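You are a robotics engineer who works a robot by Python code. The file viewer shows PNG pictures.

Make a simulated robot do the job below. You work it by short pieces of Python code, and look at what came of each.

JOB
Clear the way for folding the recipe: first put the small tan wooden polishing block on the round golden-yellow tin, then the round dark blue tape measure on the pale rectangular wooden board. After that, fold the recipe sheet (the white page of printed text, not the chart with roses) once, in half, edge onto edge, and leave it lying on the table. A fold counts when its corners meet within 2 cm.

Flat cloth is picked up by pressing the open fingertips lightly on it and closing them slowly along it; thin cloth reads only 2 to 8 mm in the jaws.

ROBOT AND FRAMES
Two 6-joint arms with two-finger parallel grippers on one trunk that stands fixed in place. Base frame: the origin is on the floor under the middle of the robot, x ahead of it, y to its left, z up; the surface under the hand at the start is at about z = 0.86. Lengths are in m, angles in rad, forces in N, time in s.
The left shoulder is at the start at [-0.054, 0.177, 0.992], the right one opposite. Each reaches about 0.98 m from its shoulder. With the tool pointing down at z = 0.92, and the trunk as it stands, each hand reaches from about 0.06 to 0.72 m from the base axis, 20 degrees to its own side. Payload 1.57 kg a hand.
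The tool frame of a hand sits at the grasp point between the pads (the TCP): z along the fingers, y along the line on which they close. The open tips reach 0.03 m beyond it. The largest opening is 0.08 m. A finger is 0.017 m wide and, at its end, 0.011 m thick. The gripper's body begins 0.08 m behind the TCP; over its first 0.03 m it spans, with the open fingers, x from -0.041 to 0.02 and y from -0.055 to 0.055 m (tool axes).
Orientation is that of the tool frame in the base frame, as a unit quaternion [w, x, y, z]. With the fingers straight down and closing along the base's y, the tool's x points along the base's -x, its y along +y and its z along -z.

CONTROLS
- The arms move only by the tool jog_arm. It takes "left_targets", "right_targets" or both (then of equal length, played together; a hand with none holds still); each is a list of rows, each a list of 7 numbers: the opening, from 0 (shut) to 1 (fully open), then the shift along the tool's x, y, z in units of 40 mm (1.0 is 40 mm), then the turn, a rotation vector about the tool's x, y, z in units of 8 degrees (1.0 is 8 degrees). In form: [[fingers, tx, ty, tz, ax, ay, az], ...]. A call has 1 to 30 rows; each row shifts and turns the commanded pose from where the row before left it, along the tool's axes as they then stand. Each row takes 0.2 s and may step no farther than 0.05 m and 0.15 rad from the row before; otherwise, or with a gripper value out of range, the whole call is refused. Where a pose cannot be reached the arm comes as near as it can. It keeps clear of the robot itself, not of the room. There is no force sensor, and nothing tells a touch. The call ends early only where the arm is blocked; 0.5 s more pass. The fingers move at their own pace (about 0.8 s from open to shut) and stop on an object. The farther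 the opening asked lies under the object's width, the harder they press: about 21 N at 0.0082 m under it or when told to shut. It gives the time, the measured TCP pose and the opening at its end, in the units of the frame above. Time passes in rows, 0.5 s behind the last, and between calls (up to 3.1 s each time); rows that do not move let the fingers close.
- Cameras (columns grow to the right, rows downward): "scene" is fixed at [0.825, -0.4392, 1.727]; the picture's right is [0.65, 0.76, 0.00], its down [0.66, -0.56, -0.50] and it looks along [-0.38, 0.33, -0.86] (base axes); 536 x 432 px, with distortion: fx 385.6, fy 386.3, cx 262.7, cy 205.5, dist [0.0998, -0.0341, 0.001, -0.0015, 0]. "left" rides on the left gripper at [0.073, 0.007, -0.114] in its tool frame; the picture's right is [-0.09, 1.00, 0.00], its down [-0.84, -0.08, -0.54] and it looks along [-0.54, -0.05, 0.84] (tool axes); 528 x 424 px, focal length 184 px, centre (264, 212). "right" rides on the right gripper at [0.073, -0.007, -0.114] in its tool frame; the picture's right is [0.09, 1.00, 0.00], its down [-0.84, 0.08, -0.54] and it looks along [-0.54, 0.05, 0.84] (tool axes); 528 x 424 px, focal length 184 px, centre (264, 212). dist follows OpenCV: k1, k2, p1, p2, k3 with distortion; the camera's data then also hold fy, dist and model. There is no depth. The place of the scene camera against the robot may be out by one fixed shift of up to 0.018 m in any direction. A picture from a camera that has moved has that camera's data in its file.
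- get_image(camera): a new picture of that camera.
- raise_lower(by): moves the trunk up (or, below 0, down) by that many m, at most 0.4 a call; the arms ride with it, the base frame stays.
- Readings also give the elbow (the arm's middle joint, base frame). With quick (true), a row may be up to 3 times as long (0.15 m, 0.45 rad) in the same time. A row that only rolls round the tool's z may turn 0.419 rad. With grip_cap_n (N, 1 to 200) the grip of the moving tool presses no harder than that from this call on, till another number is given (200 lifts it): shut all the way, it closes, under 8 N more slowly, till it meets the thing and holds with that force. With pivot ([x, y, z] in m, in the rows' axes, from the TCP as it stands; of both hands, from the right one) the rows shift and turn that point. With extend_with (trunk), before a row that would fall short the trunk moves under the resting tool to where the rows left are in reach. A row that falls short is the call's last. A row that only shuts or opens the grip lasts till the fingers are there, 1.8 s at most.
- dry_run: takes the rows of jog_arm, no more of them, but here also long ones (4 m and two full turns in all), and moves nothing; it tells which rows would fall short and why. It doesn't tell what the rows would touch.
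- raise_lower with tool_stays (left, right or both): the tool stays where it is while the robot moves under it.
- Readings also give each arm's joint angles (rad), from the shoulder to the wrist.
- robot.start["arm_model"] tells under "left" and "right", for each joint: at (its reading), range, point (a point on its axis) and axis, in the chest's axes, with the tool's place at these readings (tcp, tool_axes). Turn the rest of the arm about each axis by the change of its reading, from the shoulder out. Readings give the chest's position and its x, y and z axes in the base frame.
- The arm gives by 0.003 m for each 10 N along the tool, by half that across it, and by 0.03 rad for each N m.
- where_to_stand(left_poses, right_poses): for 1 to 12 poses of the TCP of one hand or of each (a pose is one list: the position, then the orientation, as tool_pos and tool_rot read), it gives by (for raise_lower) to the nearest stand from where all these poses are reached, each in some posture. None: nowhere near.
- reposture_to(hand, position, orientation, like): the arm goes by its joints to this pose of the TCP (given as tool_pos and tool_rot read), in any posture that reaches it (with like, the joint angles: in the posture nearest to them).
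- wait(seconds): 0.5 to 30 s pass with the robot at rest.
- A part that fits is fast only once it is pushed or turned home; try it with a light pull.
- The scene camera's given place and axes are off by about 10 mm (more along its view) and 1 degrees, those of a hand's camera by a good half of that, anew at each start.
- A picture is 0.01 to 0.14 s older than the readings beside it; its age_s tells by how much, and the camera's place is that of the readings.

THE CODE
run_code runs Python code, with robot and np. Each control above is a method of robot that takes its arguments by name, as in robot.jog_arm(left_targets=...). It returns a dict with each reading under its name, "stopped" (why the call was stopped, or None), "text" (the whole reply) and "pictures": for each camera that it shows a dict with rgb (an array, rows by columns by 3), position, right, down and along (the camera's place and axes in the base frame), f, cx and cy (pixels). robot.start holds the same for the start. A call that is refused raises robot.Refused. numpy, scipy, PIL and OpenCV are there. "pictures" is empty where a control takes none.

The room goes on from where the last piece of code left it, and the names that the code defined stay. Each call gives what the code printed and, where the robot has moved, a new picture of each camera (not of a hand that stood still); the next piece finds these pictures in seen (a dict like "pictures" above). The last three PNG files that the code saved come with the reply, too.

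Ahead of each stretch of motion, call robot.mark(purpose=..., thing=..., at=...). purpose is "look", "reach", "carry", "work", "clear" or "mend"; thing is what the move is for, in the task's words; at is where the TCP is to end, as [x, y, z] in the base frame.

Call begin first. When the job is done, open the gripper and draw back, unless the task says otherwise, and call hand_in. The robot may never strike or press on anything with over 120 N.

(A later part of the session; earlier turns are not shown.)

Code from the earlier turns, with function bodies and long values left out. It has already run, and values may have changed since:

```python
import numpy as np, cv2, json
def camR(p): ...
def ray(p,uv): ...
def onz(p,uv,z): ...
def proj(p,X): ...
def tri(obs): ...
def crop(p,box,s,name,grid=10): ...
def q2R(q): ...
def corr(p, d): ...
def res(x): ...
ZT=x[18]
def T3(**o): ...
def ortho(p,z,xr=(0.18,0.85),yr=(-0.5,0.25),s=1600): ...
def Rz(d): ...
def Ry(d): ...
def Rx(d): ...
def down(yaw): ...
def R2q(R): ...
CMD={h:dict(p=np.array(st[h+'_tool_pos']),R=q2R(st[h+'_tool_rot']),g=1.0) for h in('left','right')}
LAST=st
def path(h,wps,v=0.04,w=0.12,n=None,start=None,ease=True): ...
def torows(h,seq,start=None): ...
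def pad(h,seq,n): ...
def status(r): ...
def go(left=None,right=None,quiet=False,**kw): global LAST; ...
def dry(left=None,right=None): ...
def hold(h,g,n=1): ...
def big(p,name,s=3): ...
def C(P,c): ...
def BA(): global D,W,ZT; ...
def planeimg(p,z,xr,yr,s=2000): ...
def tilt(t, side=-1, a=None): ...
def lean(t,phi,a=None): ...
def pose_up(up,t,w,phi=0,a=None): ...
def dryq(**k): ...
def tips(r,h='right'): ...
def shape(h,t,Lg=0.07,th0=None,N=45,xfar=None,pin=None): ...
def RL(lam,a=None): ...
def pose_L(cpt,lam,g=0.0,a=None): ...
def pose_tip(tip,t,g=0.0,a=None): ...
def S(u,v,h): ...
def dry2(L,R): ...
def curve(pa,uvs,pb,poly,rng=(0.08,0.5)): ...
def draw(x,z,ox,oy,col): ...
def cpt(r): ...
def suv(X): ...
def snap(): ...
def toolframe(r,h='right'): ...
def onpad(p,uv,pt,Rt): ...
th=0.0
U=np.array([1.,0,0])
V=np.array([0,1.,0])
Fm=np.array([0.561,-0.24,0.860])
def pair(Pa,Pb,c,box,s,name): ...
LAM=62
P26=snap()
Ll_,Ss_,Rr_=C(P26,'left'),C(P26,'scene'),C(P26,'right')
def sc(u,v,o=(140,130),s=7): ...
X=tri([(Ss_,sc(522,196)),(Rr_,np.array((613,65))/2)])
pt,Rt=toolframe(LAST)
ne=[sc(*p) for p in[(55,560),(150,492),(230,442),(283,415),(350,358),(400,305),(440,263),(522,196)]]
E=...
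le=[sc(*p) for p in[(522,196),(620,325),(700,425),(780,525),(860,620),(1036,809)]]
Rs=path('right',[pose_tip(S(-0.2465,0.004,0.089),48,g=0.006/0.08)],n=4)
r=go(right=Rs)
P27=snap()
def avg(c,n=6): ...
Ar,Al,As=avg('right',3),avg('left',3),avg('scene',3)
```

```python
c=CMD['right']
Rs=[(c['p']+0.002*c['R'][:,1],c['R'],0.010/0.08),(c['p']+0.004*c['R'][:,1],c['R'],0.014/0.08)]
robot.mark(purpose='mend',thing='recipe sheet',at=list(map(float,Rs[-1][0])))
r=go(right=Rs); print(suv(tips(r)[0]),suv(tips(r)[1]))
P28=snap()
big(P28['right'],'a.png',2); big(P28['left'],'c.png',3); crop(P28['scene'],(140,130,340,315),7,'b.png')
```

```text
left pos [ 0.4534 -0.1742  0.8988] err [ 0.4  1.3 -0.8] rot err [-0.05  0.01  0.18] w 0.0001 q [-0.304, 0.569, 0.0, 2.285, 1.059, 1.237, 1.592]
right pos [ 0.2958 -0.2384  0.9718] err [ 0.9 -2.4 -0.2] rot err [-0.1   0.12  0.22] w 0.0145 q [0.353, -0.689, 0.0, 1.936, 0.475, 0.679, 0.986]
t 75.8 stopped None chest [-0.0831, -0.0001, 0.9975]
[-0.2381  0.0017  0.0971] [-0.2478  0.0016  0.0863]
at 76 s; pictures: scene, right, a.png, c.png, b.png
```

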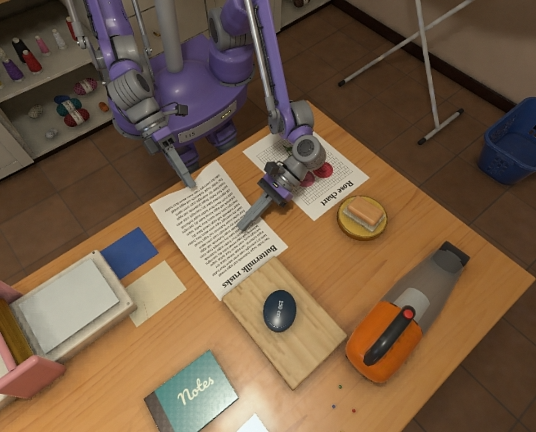

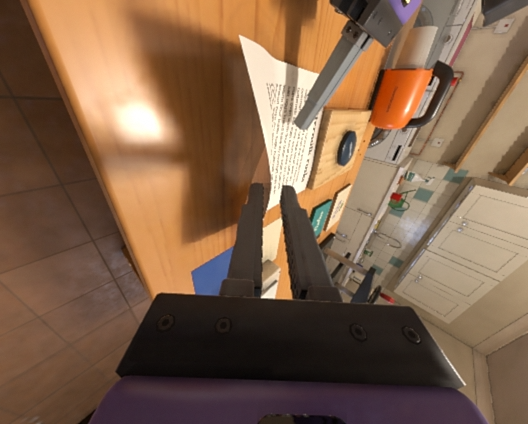

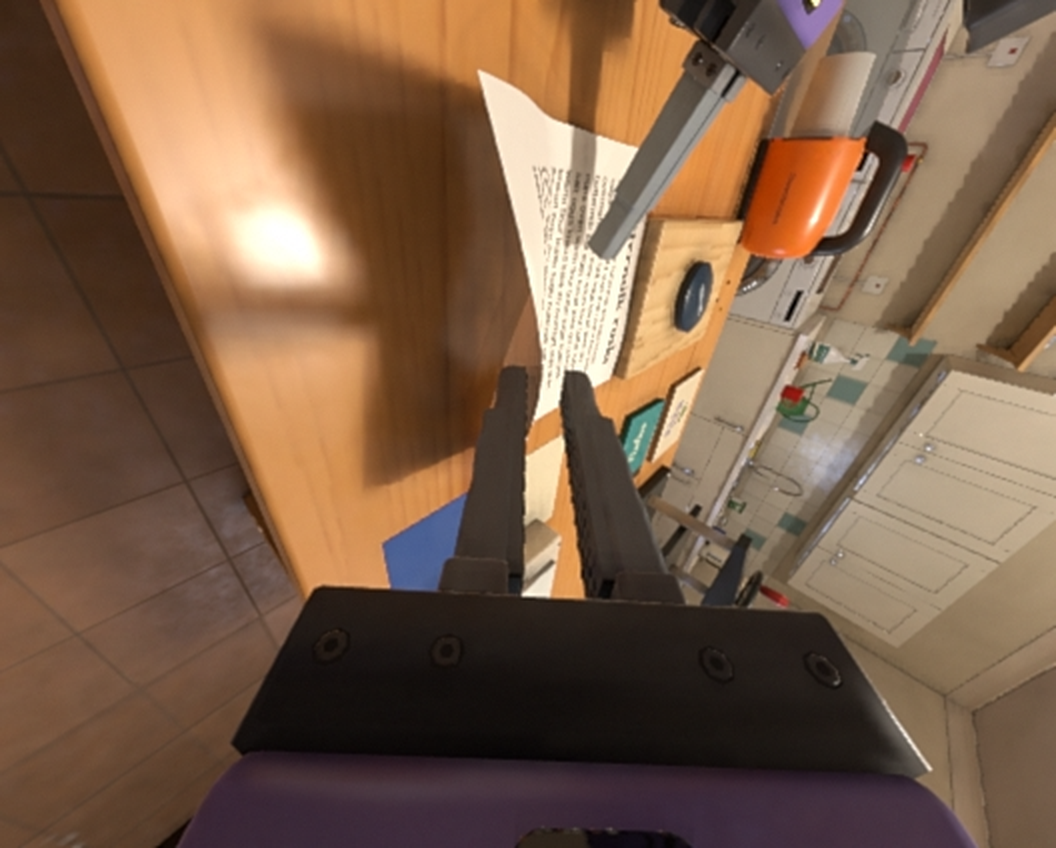

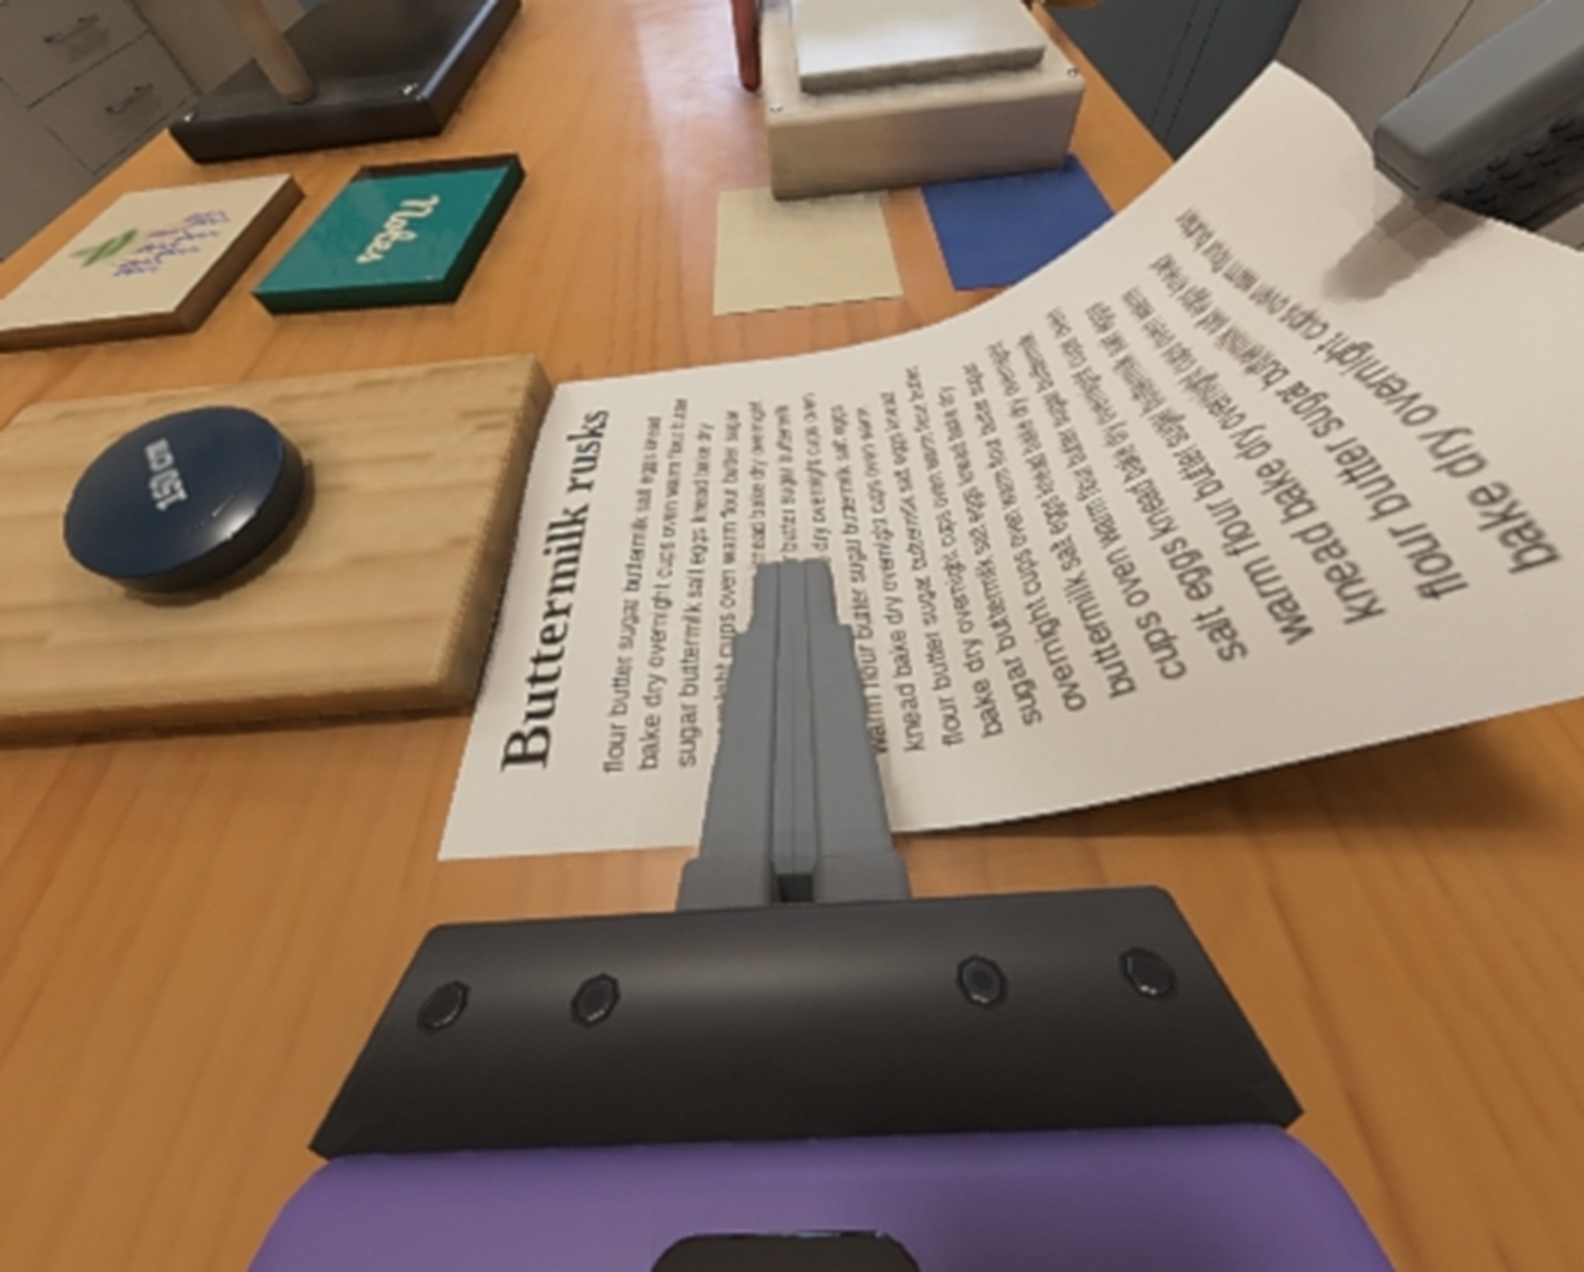

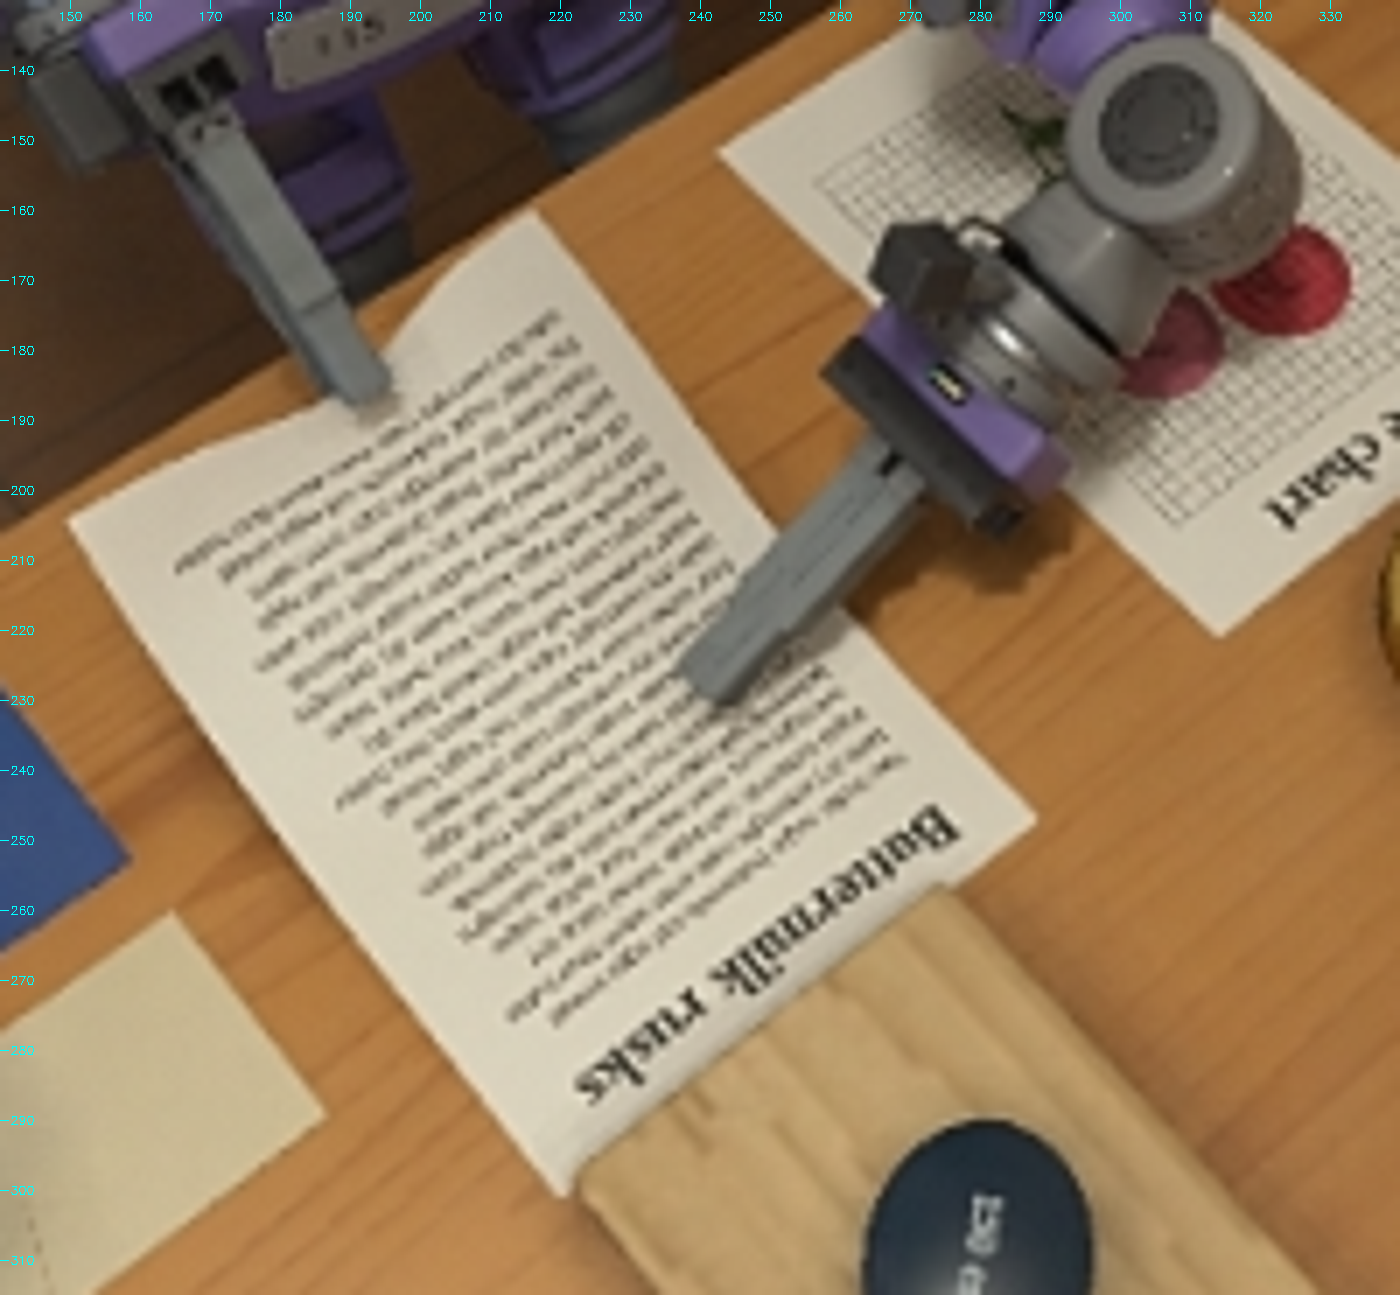

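```python
G6=0.006/0.08
c=CMD['right']; p0=c['p'].copy(); Rc=c['R']
Rs=[(p0-0.002*Rc[:,1],Rc,0.010/0.08),(p0-0.004*Rc[:,1],Rc,G6)]
robot.mark(purpose='reach',thing='recipe sheet',at=list(map(float,Rs[-1][0])))
r=go(right=Rs,quiet=True); print('w',r['right_width'])
Rs=path('right',[pose_tip(S(-0.232,0.003,0.10),42,g=G6)],n=5)
Ls=path('left',[pose_L(S(-0.094,0.042,0.012),LAM),pose_L(S(-0.092,0.042,-0.002),LAM)],n=5)
robot.mark(purpose='work',thing='recipe sheet',at=list(map(float,pose_tip(S(-0.12,0.003,0.138),0)[0])))
r=go(right=Rs,left=Ls,quiet=True); print(suv(tips(r)[0]),suv(cpt(r)))
Rs=path('right',[pose_tip(S(u,0.003,h),t,g=G6) for u,h,t in((-0.2,0.122,29),(-0.16,0.136,11),(-0.12,0.134,-8))],n=13)
r=go(right=Rs); print(suv(tips(r)[0]),suv(cpt(r)))
P29=snap()
big(P29['right'],'a.png',2); big(P29['left'],'c.png',2); crop(P29['scene'],(160,150,340,315),7,'b.png')
```

```text
w 0.005
[-0.2295  0.0026  0.1012] [-0.0913  0.0429  0.0006]
left pos [ 0.4697 -0.1743  0.8819] err [0.7 1.2 2.3] rot err [-0.71  0.    0.  ] w 0.0001 q [-0.291, 0.641, 0.0, 2.297, 1.072, 1.248, 1.583]
right pos [ 0.4454 -0.2375  1.0244] err [ 0.2 -0.5  0.7] rot err [ 0.17 -0.22  0.07] w 0.005 q [0.127, 0.223, 0.0, 1.609, 0.003, 1.566, 1.442]
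t 82.1 stopped None chest [-0.0835, -0.0, 0.9974]
[-0.1172  0.0026  0.1343] [-0.0913  0.0429  0.0006]
at 82 s; pictures: scene, right, left, a.png, c.png, b.png
```

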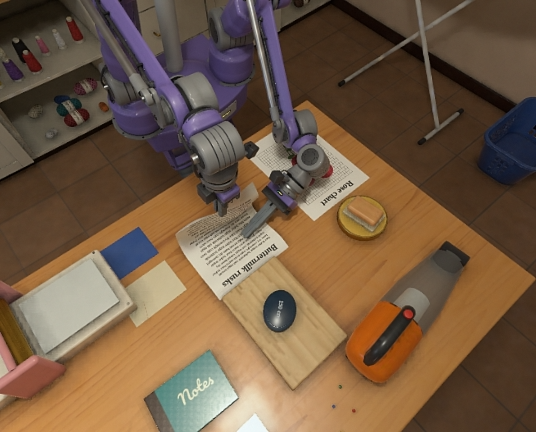

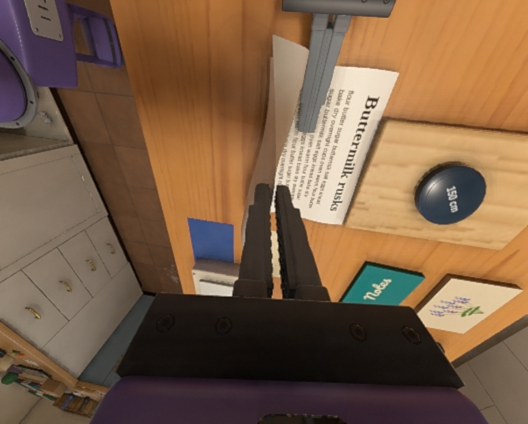

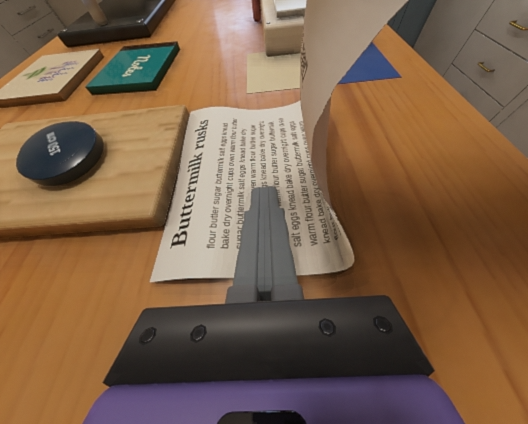

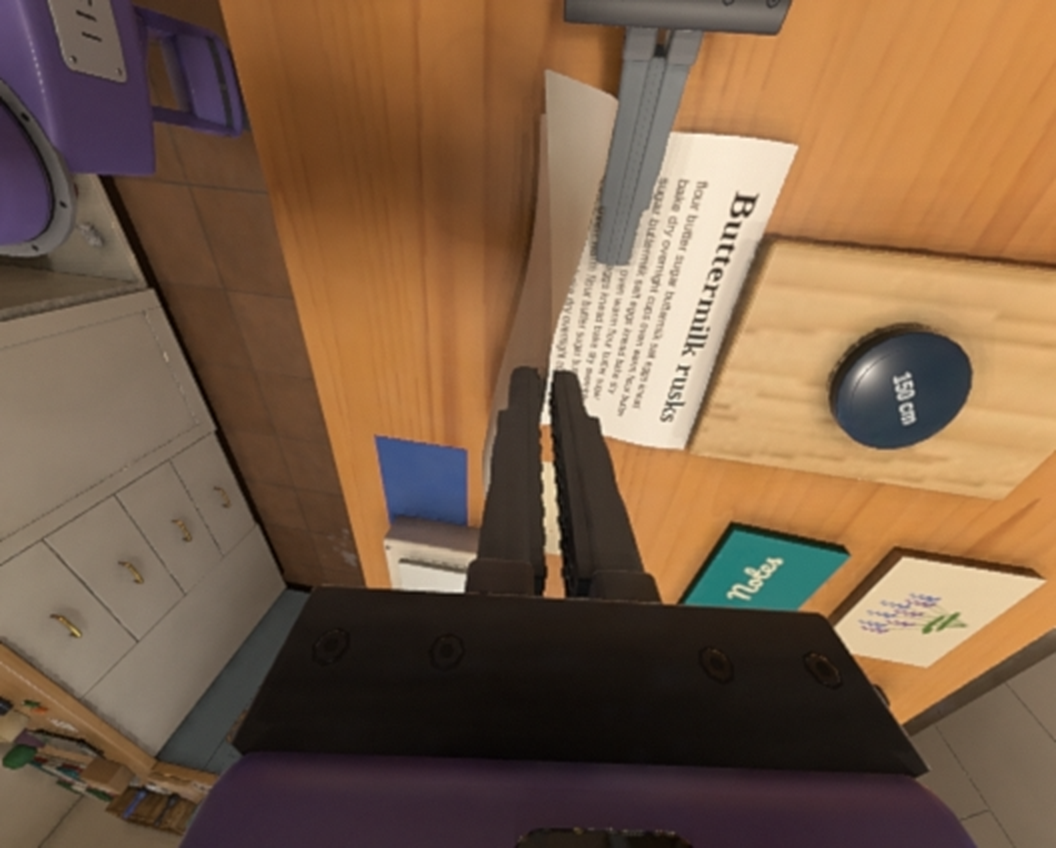

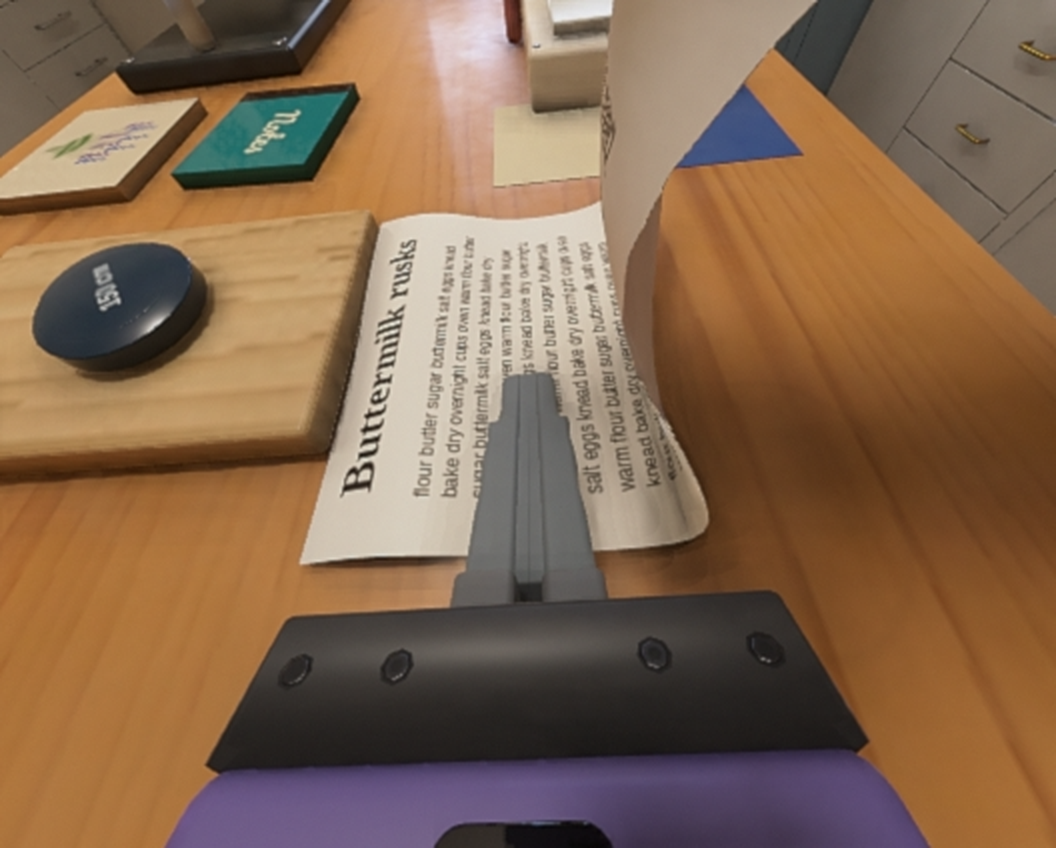

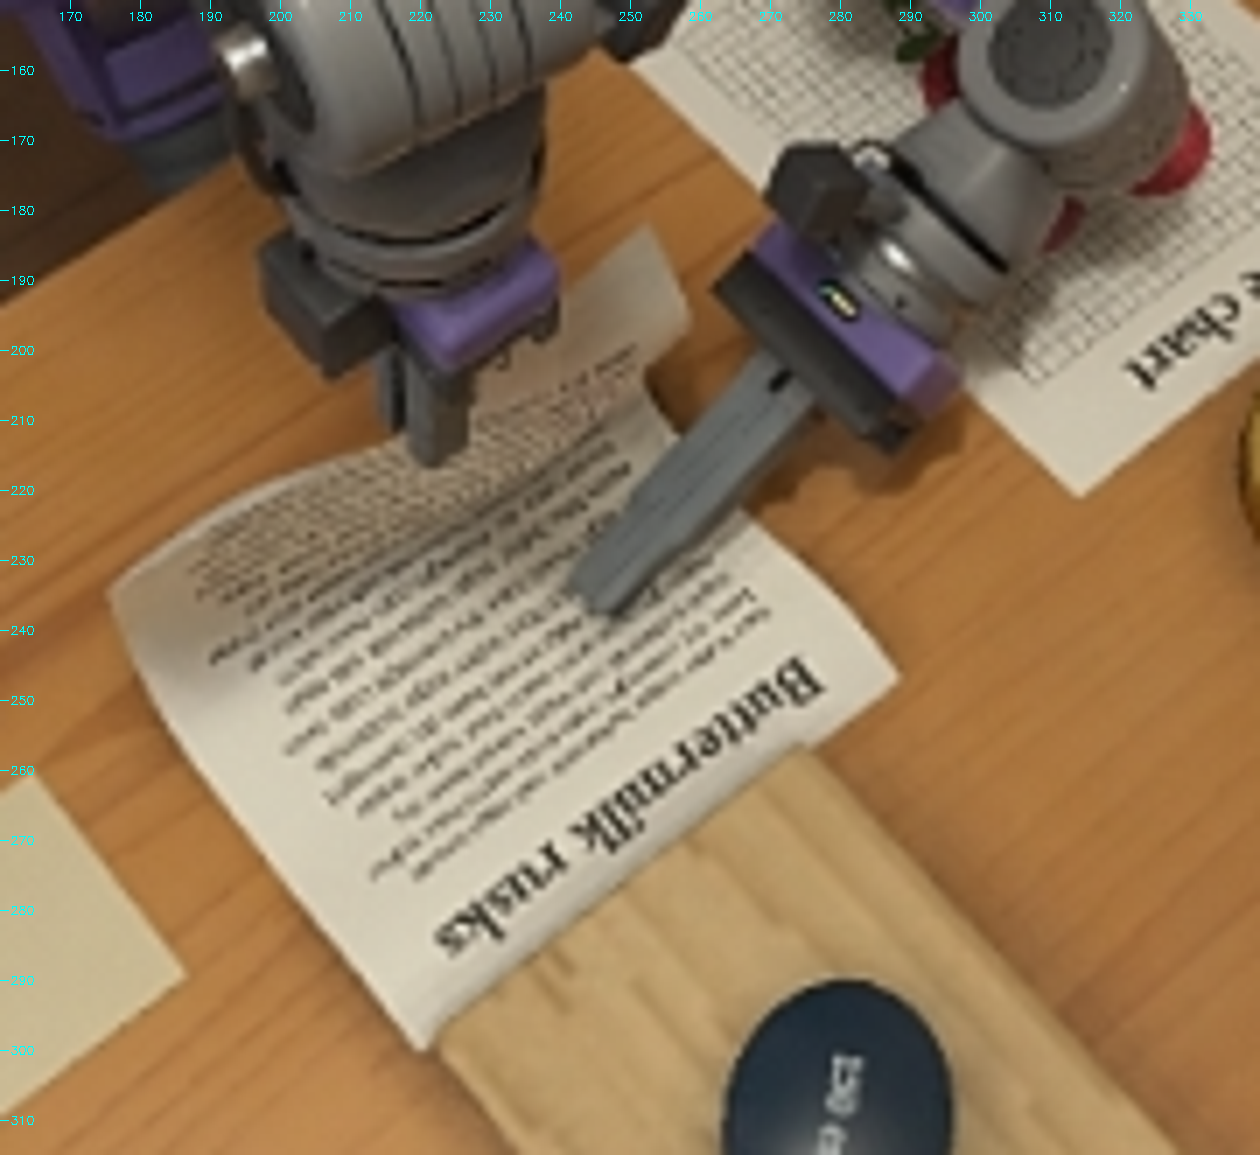

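```python
Ls=path('left',[pose_L(S(-0.092,0.052,0.011),LAM),pose_L(S(-0.095,0.11,0.025),60),pose_L(S(-0.10,0.14,0.06),54)],n=9)
Rs=hold('right',G6,3)+path('right',[pose_tip(S(u,0.003,h),t,g=G6) for u,h,t in((-0.087,0.117,-24),(-0.057,0.088,-30))],n=11)
print(dryq(left=pad('left',Ls,14),right=Rs))
robot.mark(purpose='work',thing='recipe sheet',at=list(map(float,Rs[-1][0])))
r=go(right=Rs,left=Ls); print(suv(tips(r)[0]),suv(cpt(r)))
P30=snap()
big(P30['right'],'a.png',2); big(P30['left'],'c.png',2); crop(P30['scene'],(160,150,340,315),7,'b.png')
```

```text
every row is in reach
left pos [ 0.4612 -0.0796  0.9446] err [0.2 1.1 0.1] rot err [0.   0.22 0.07] w 0.0001 q [-0.155, 0.4, 0.0, 2.112, 0.934, 1.36, 1.552]
right pos [ 0.5198 -0.2366  0.9746] err [0.8 0.4 0.6] rot err [ 0.06 -0.26 -0.1 ] w 0.0051 q [0.094, 0.766, 0.0, 1.508, -0.037, 1.948, 1.468]
t 85.4 stopped None chest [-0.0831, -0.0001, 0.9975]
[-0.0539  0.0034  0.0873] [-0.0999  0.1411  0.0601]
at 86 s; pictures: scene, right, left, a.png, c.png, b.png
```

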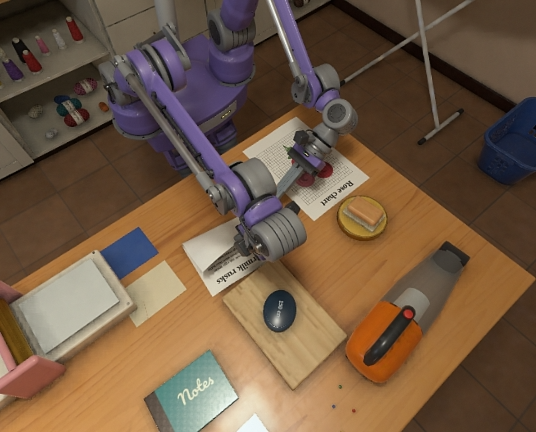

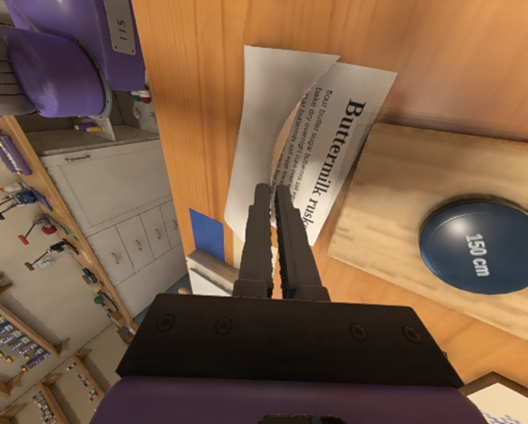

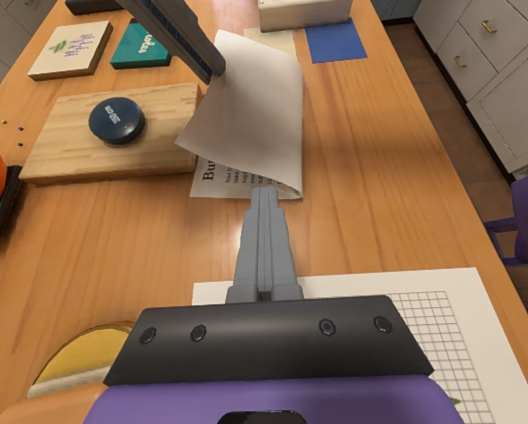

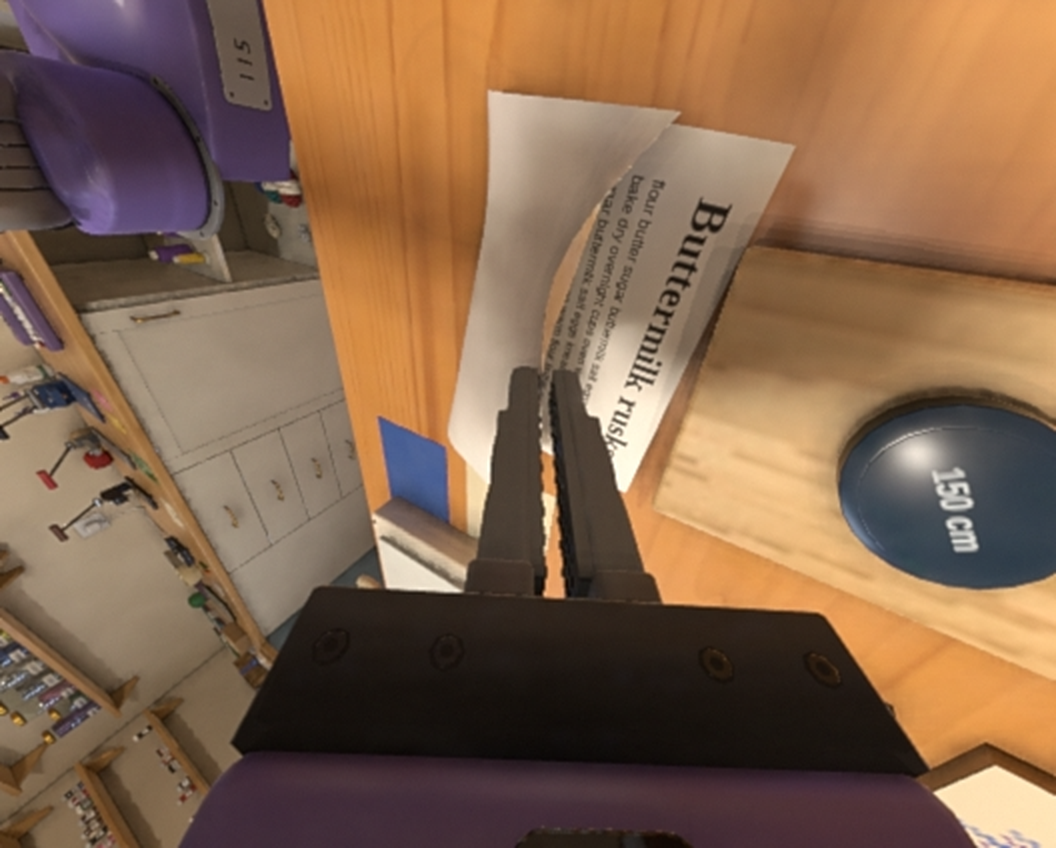

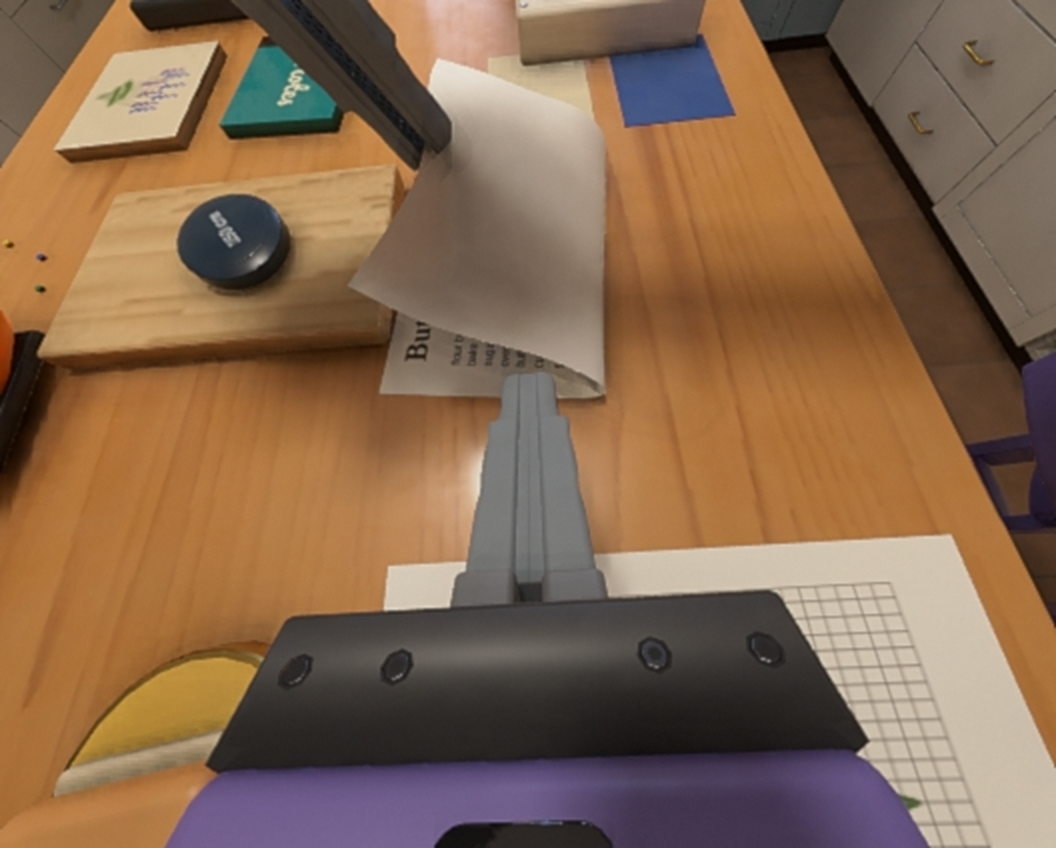

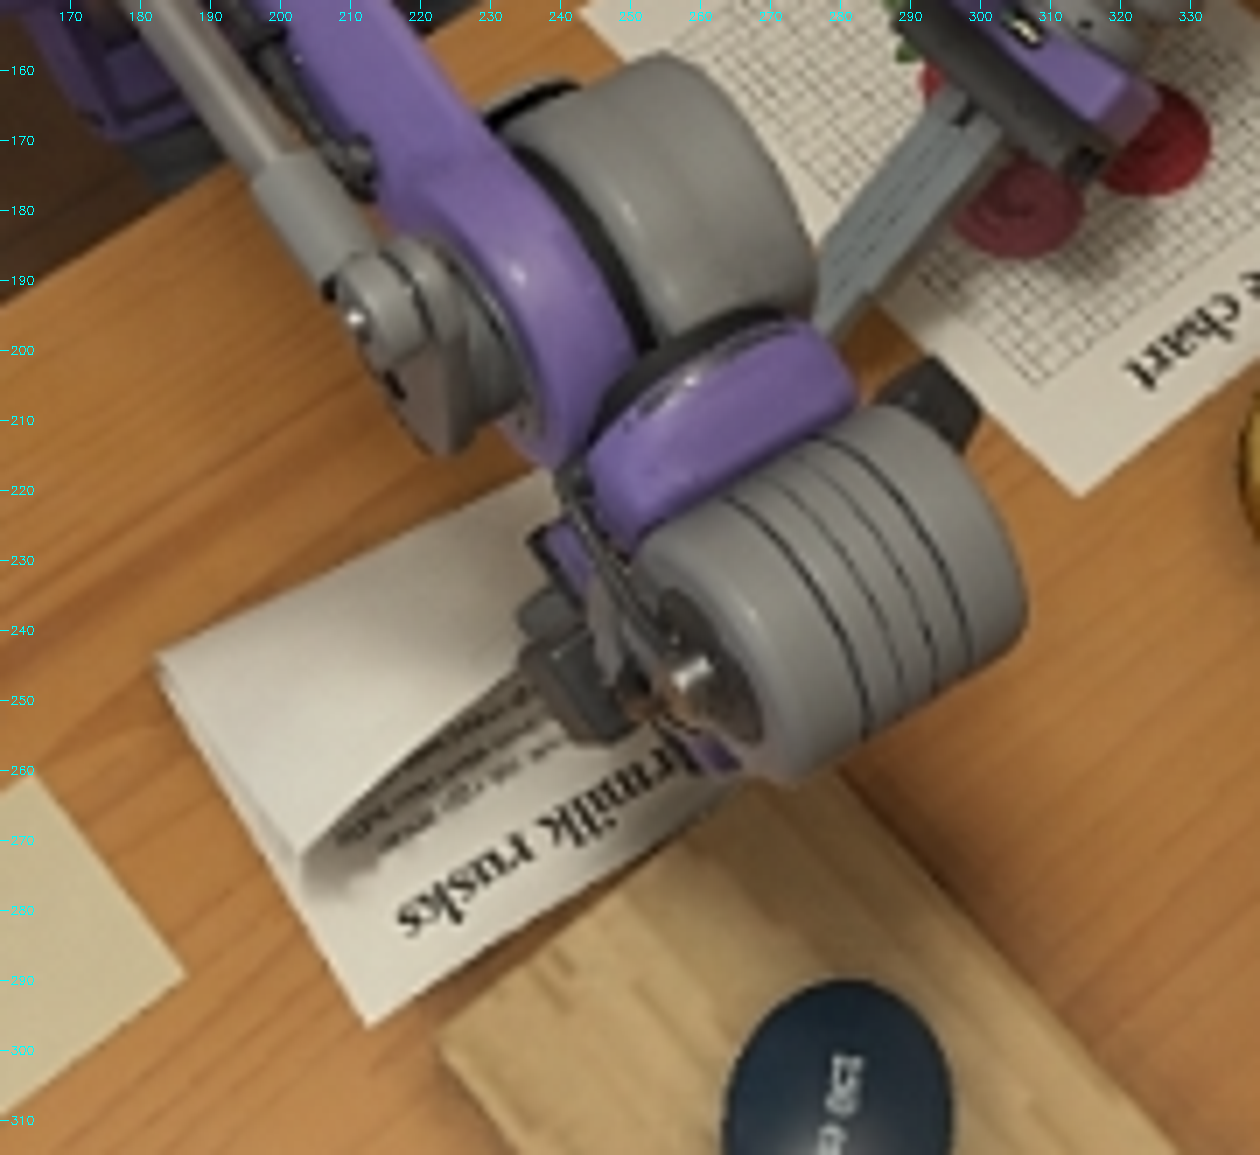

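```python
Ll_,Ss_,Rr_=C(P30,'left'),C(P30,'scene'),C(P30,'right')
def sc(u,v,o=(160,150),s=7): return np.array([u,v])/s+o
print('FL',suv(onz(Rr_,np.array((795,146))/2,ZT)),suv(onz(Ll_,np.array((379,393))/2,ZT)),'FR',suv(onz(Ss_,sc(368,1027),ZT)),suv(onz(Rr_,np.array((624,492))/2,ZT)))
X=tri([(Ss_,sc(301,860)),(Ll_,np.array((438,59))/2)]); print('NR',suv(X[0]),X[1])
X=tri([(Rr_,np.array((681,112))/2),(Ll_,np.array((348,285))/2)]); print('NL',suv(X[0]),X[1])
X=tri([(Rr_,np.array((489,91))/2),(Ll_,np.array((604,392))/2)]); print('foldL',suv(X[0]),X[1])
X=tri([(Rr_,np.array((448,440))/2),(Ss_,sc(157,657)),(Ll_,np.array((604,135))/2)]); print('foldR',suv(X[0]),X[1])
print('left edge bottom',[suv(onz(Ll_,np.array(p)/2,ZT))[:2] for p in[(440,394),(500,396),(575,399)]])
print('tips',suv(tips(LAST)[0]),suv(tips(LAST)[1]))
crop(P30['left'],(160,10,320,215),7,'a.png')
```

```text
FL [ 0.0038  0.0984 -0.0003] [ 0.0029  0.0971 -0.0003] FR [-0.0203 -0.11   -0.0003] [-0.0216 -0.1075 -0.0003]
NR [-0.0515 -0.1032  0.0771] [array([-0.5, -0.4]), array([-0.8,  0.7])]
NL [-0.0246  0.0938  0.0922] [array([-1.9,  1.4]), array([-0.9,  0.7])]
foldL [-0.1412  0.1149  0.012 ] [array([-0.1,  0.1]), array([-0.1,  0.1])]
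foldR [-0.1624 -0.0953  0.0296] [array([ 0. , -4.1]), array([-1.3,  0.4]), array([-2.2, -2.8])]
left edge bottom [array([-0.0382,  0.1014]), array([-0.0775,  0.1062]), array([-0.125 ,  0.1123])]
tips [-0.0539  0.0034  0.0873] [-0.0583  0.0035  0.0898]
at 86 s; pictures: a.png
```

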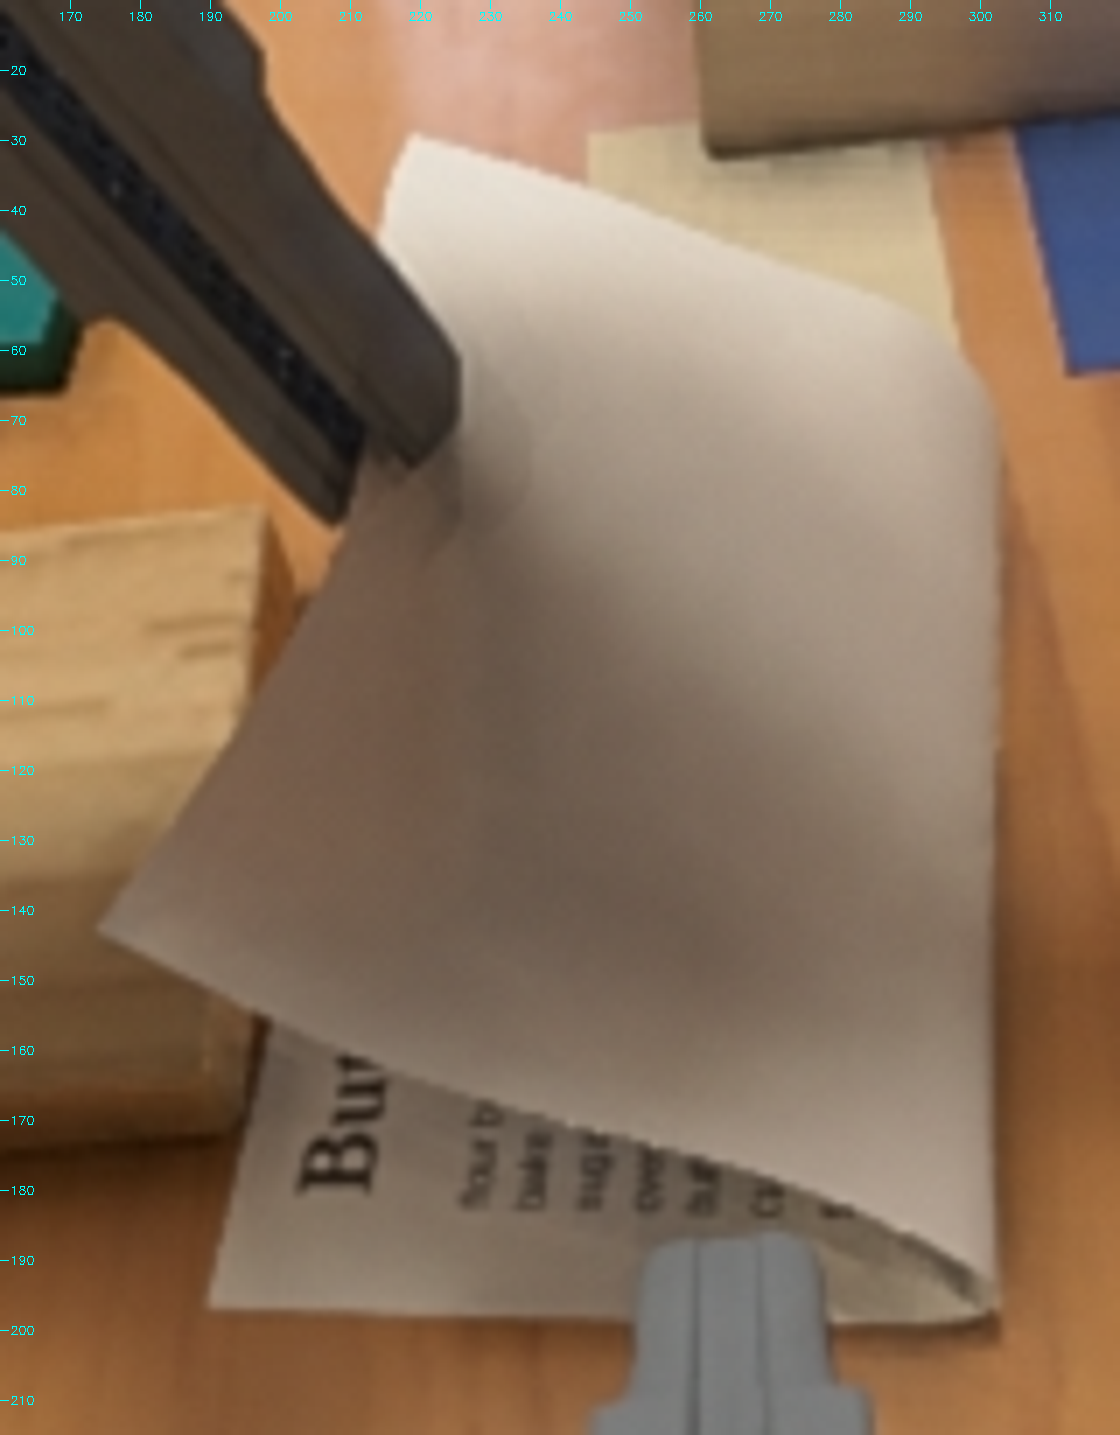

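```python
def setframe(c,deg):
    global th,U,V,Fm
    th=deg; U=np.array([np.cos(np.radians(th)),np.sin(np.radians(th)),0]); V=np.array([-U[1],U[0],0]); Fm=np.array([c[0],c[1],0.860])
setframe((0.561-0.009,-0.24-0.0055),-6.7)
print(suv(tips(LAST)[0]),suv(tips(LAST)[1]))
Rs=path('right',[pose_tip(S(u,v,h),-30,g=G6,a=a) for u,v,h,a in((-0.034,0.004,0.062,-1),(-0.025,0.005,0.033,-2))],n=9)
Ls=path('left',[pose_L(S(-0.118,0.10,0.08),52),pose_L(S(-0.125,0.03,0.065),50)],n=9)
print(dryq(left=Ls,right=Rs))
robot.mark(purpose='work',thing='recipe sheet',at=list(map(float,Rs[-1][0])))
r=go(right=Rs,left=Ls); print(suv(tips(r)[0]),suv(cpt(r)))
P31=snap()
big(P31['right'],'a.png',2); big(P31['left'],'c.png',2); crop(P31['scene'],(160,170,340,335),7,'b.png')
```

```text
[-0.0456  0.0037  0.0873] [-0.05    0.0031  0.0898]
every row is in reach
left pos [ 0.4342 -0.1829  0.9515] err [0.8 0.8 0.7] rot err [-0.18  0.23  0.07] w 0.0001 q [-0.372, 0.426, 0.0, 2.037, 0.833, 1.29, 1.639]
right pos [ 0.5446 -0.2398  0.9196] err [ 1.9 -1.7  0.6] rot err [ 0.12 -0.   -0.05] w 0.0056 q [0.098, 0.908, 0.0, 1.553, -0.019, 1.951, 1.504]
t 87.7 stopped None chest [-0.0831, -0.0002, 0.9974]
[-0.0206  0.0038  0.0322] [-0.1244  0.0308  0.0658]
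at 88 s; pictures: scene, right, left, a.png, c.png, b.png
```

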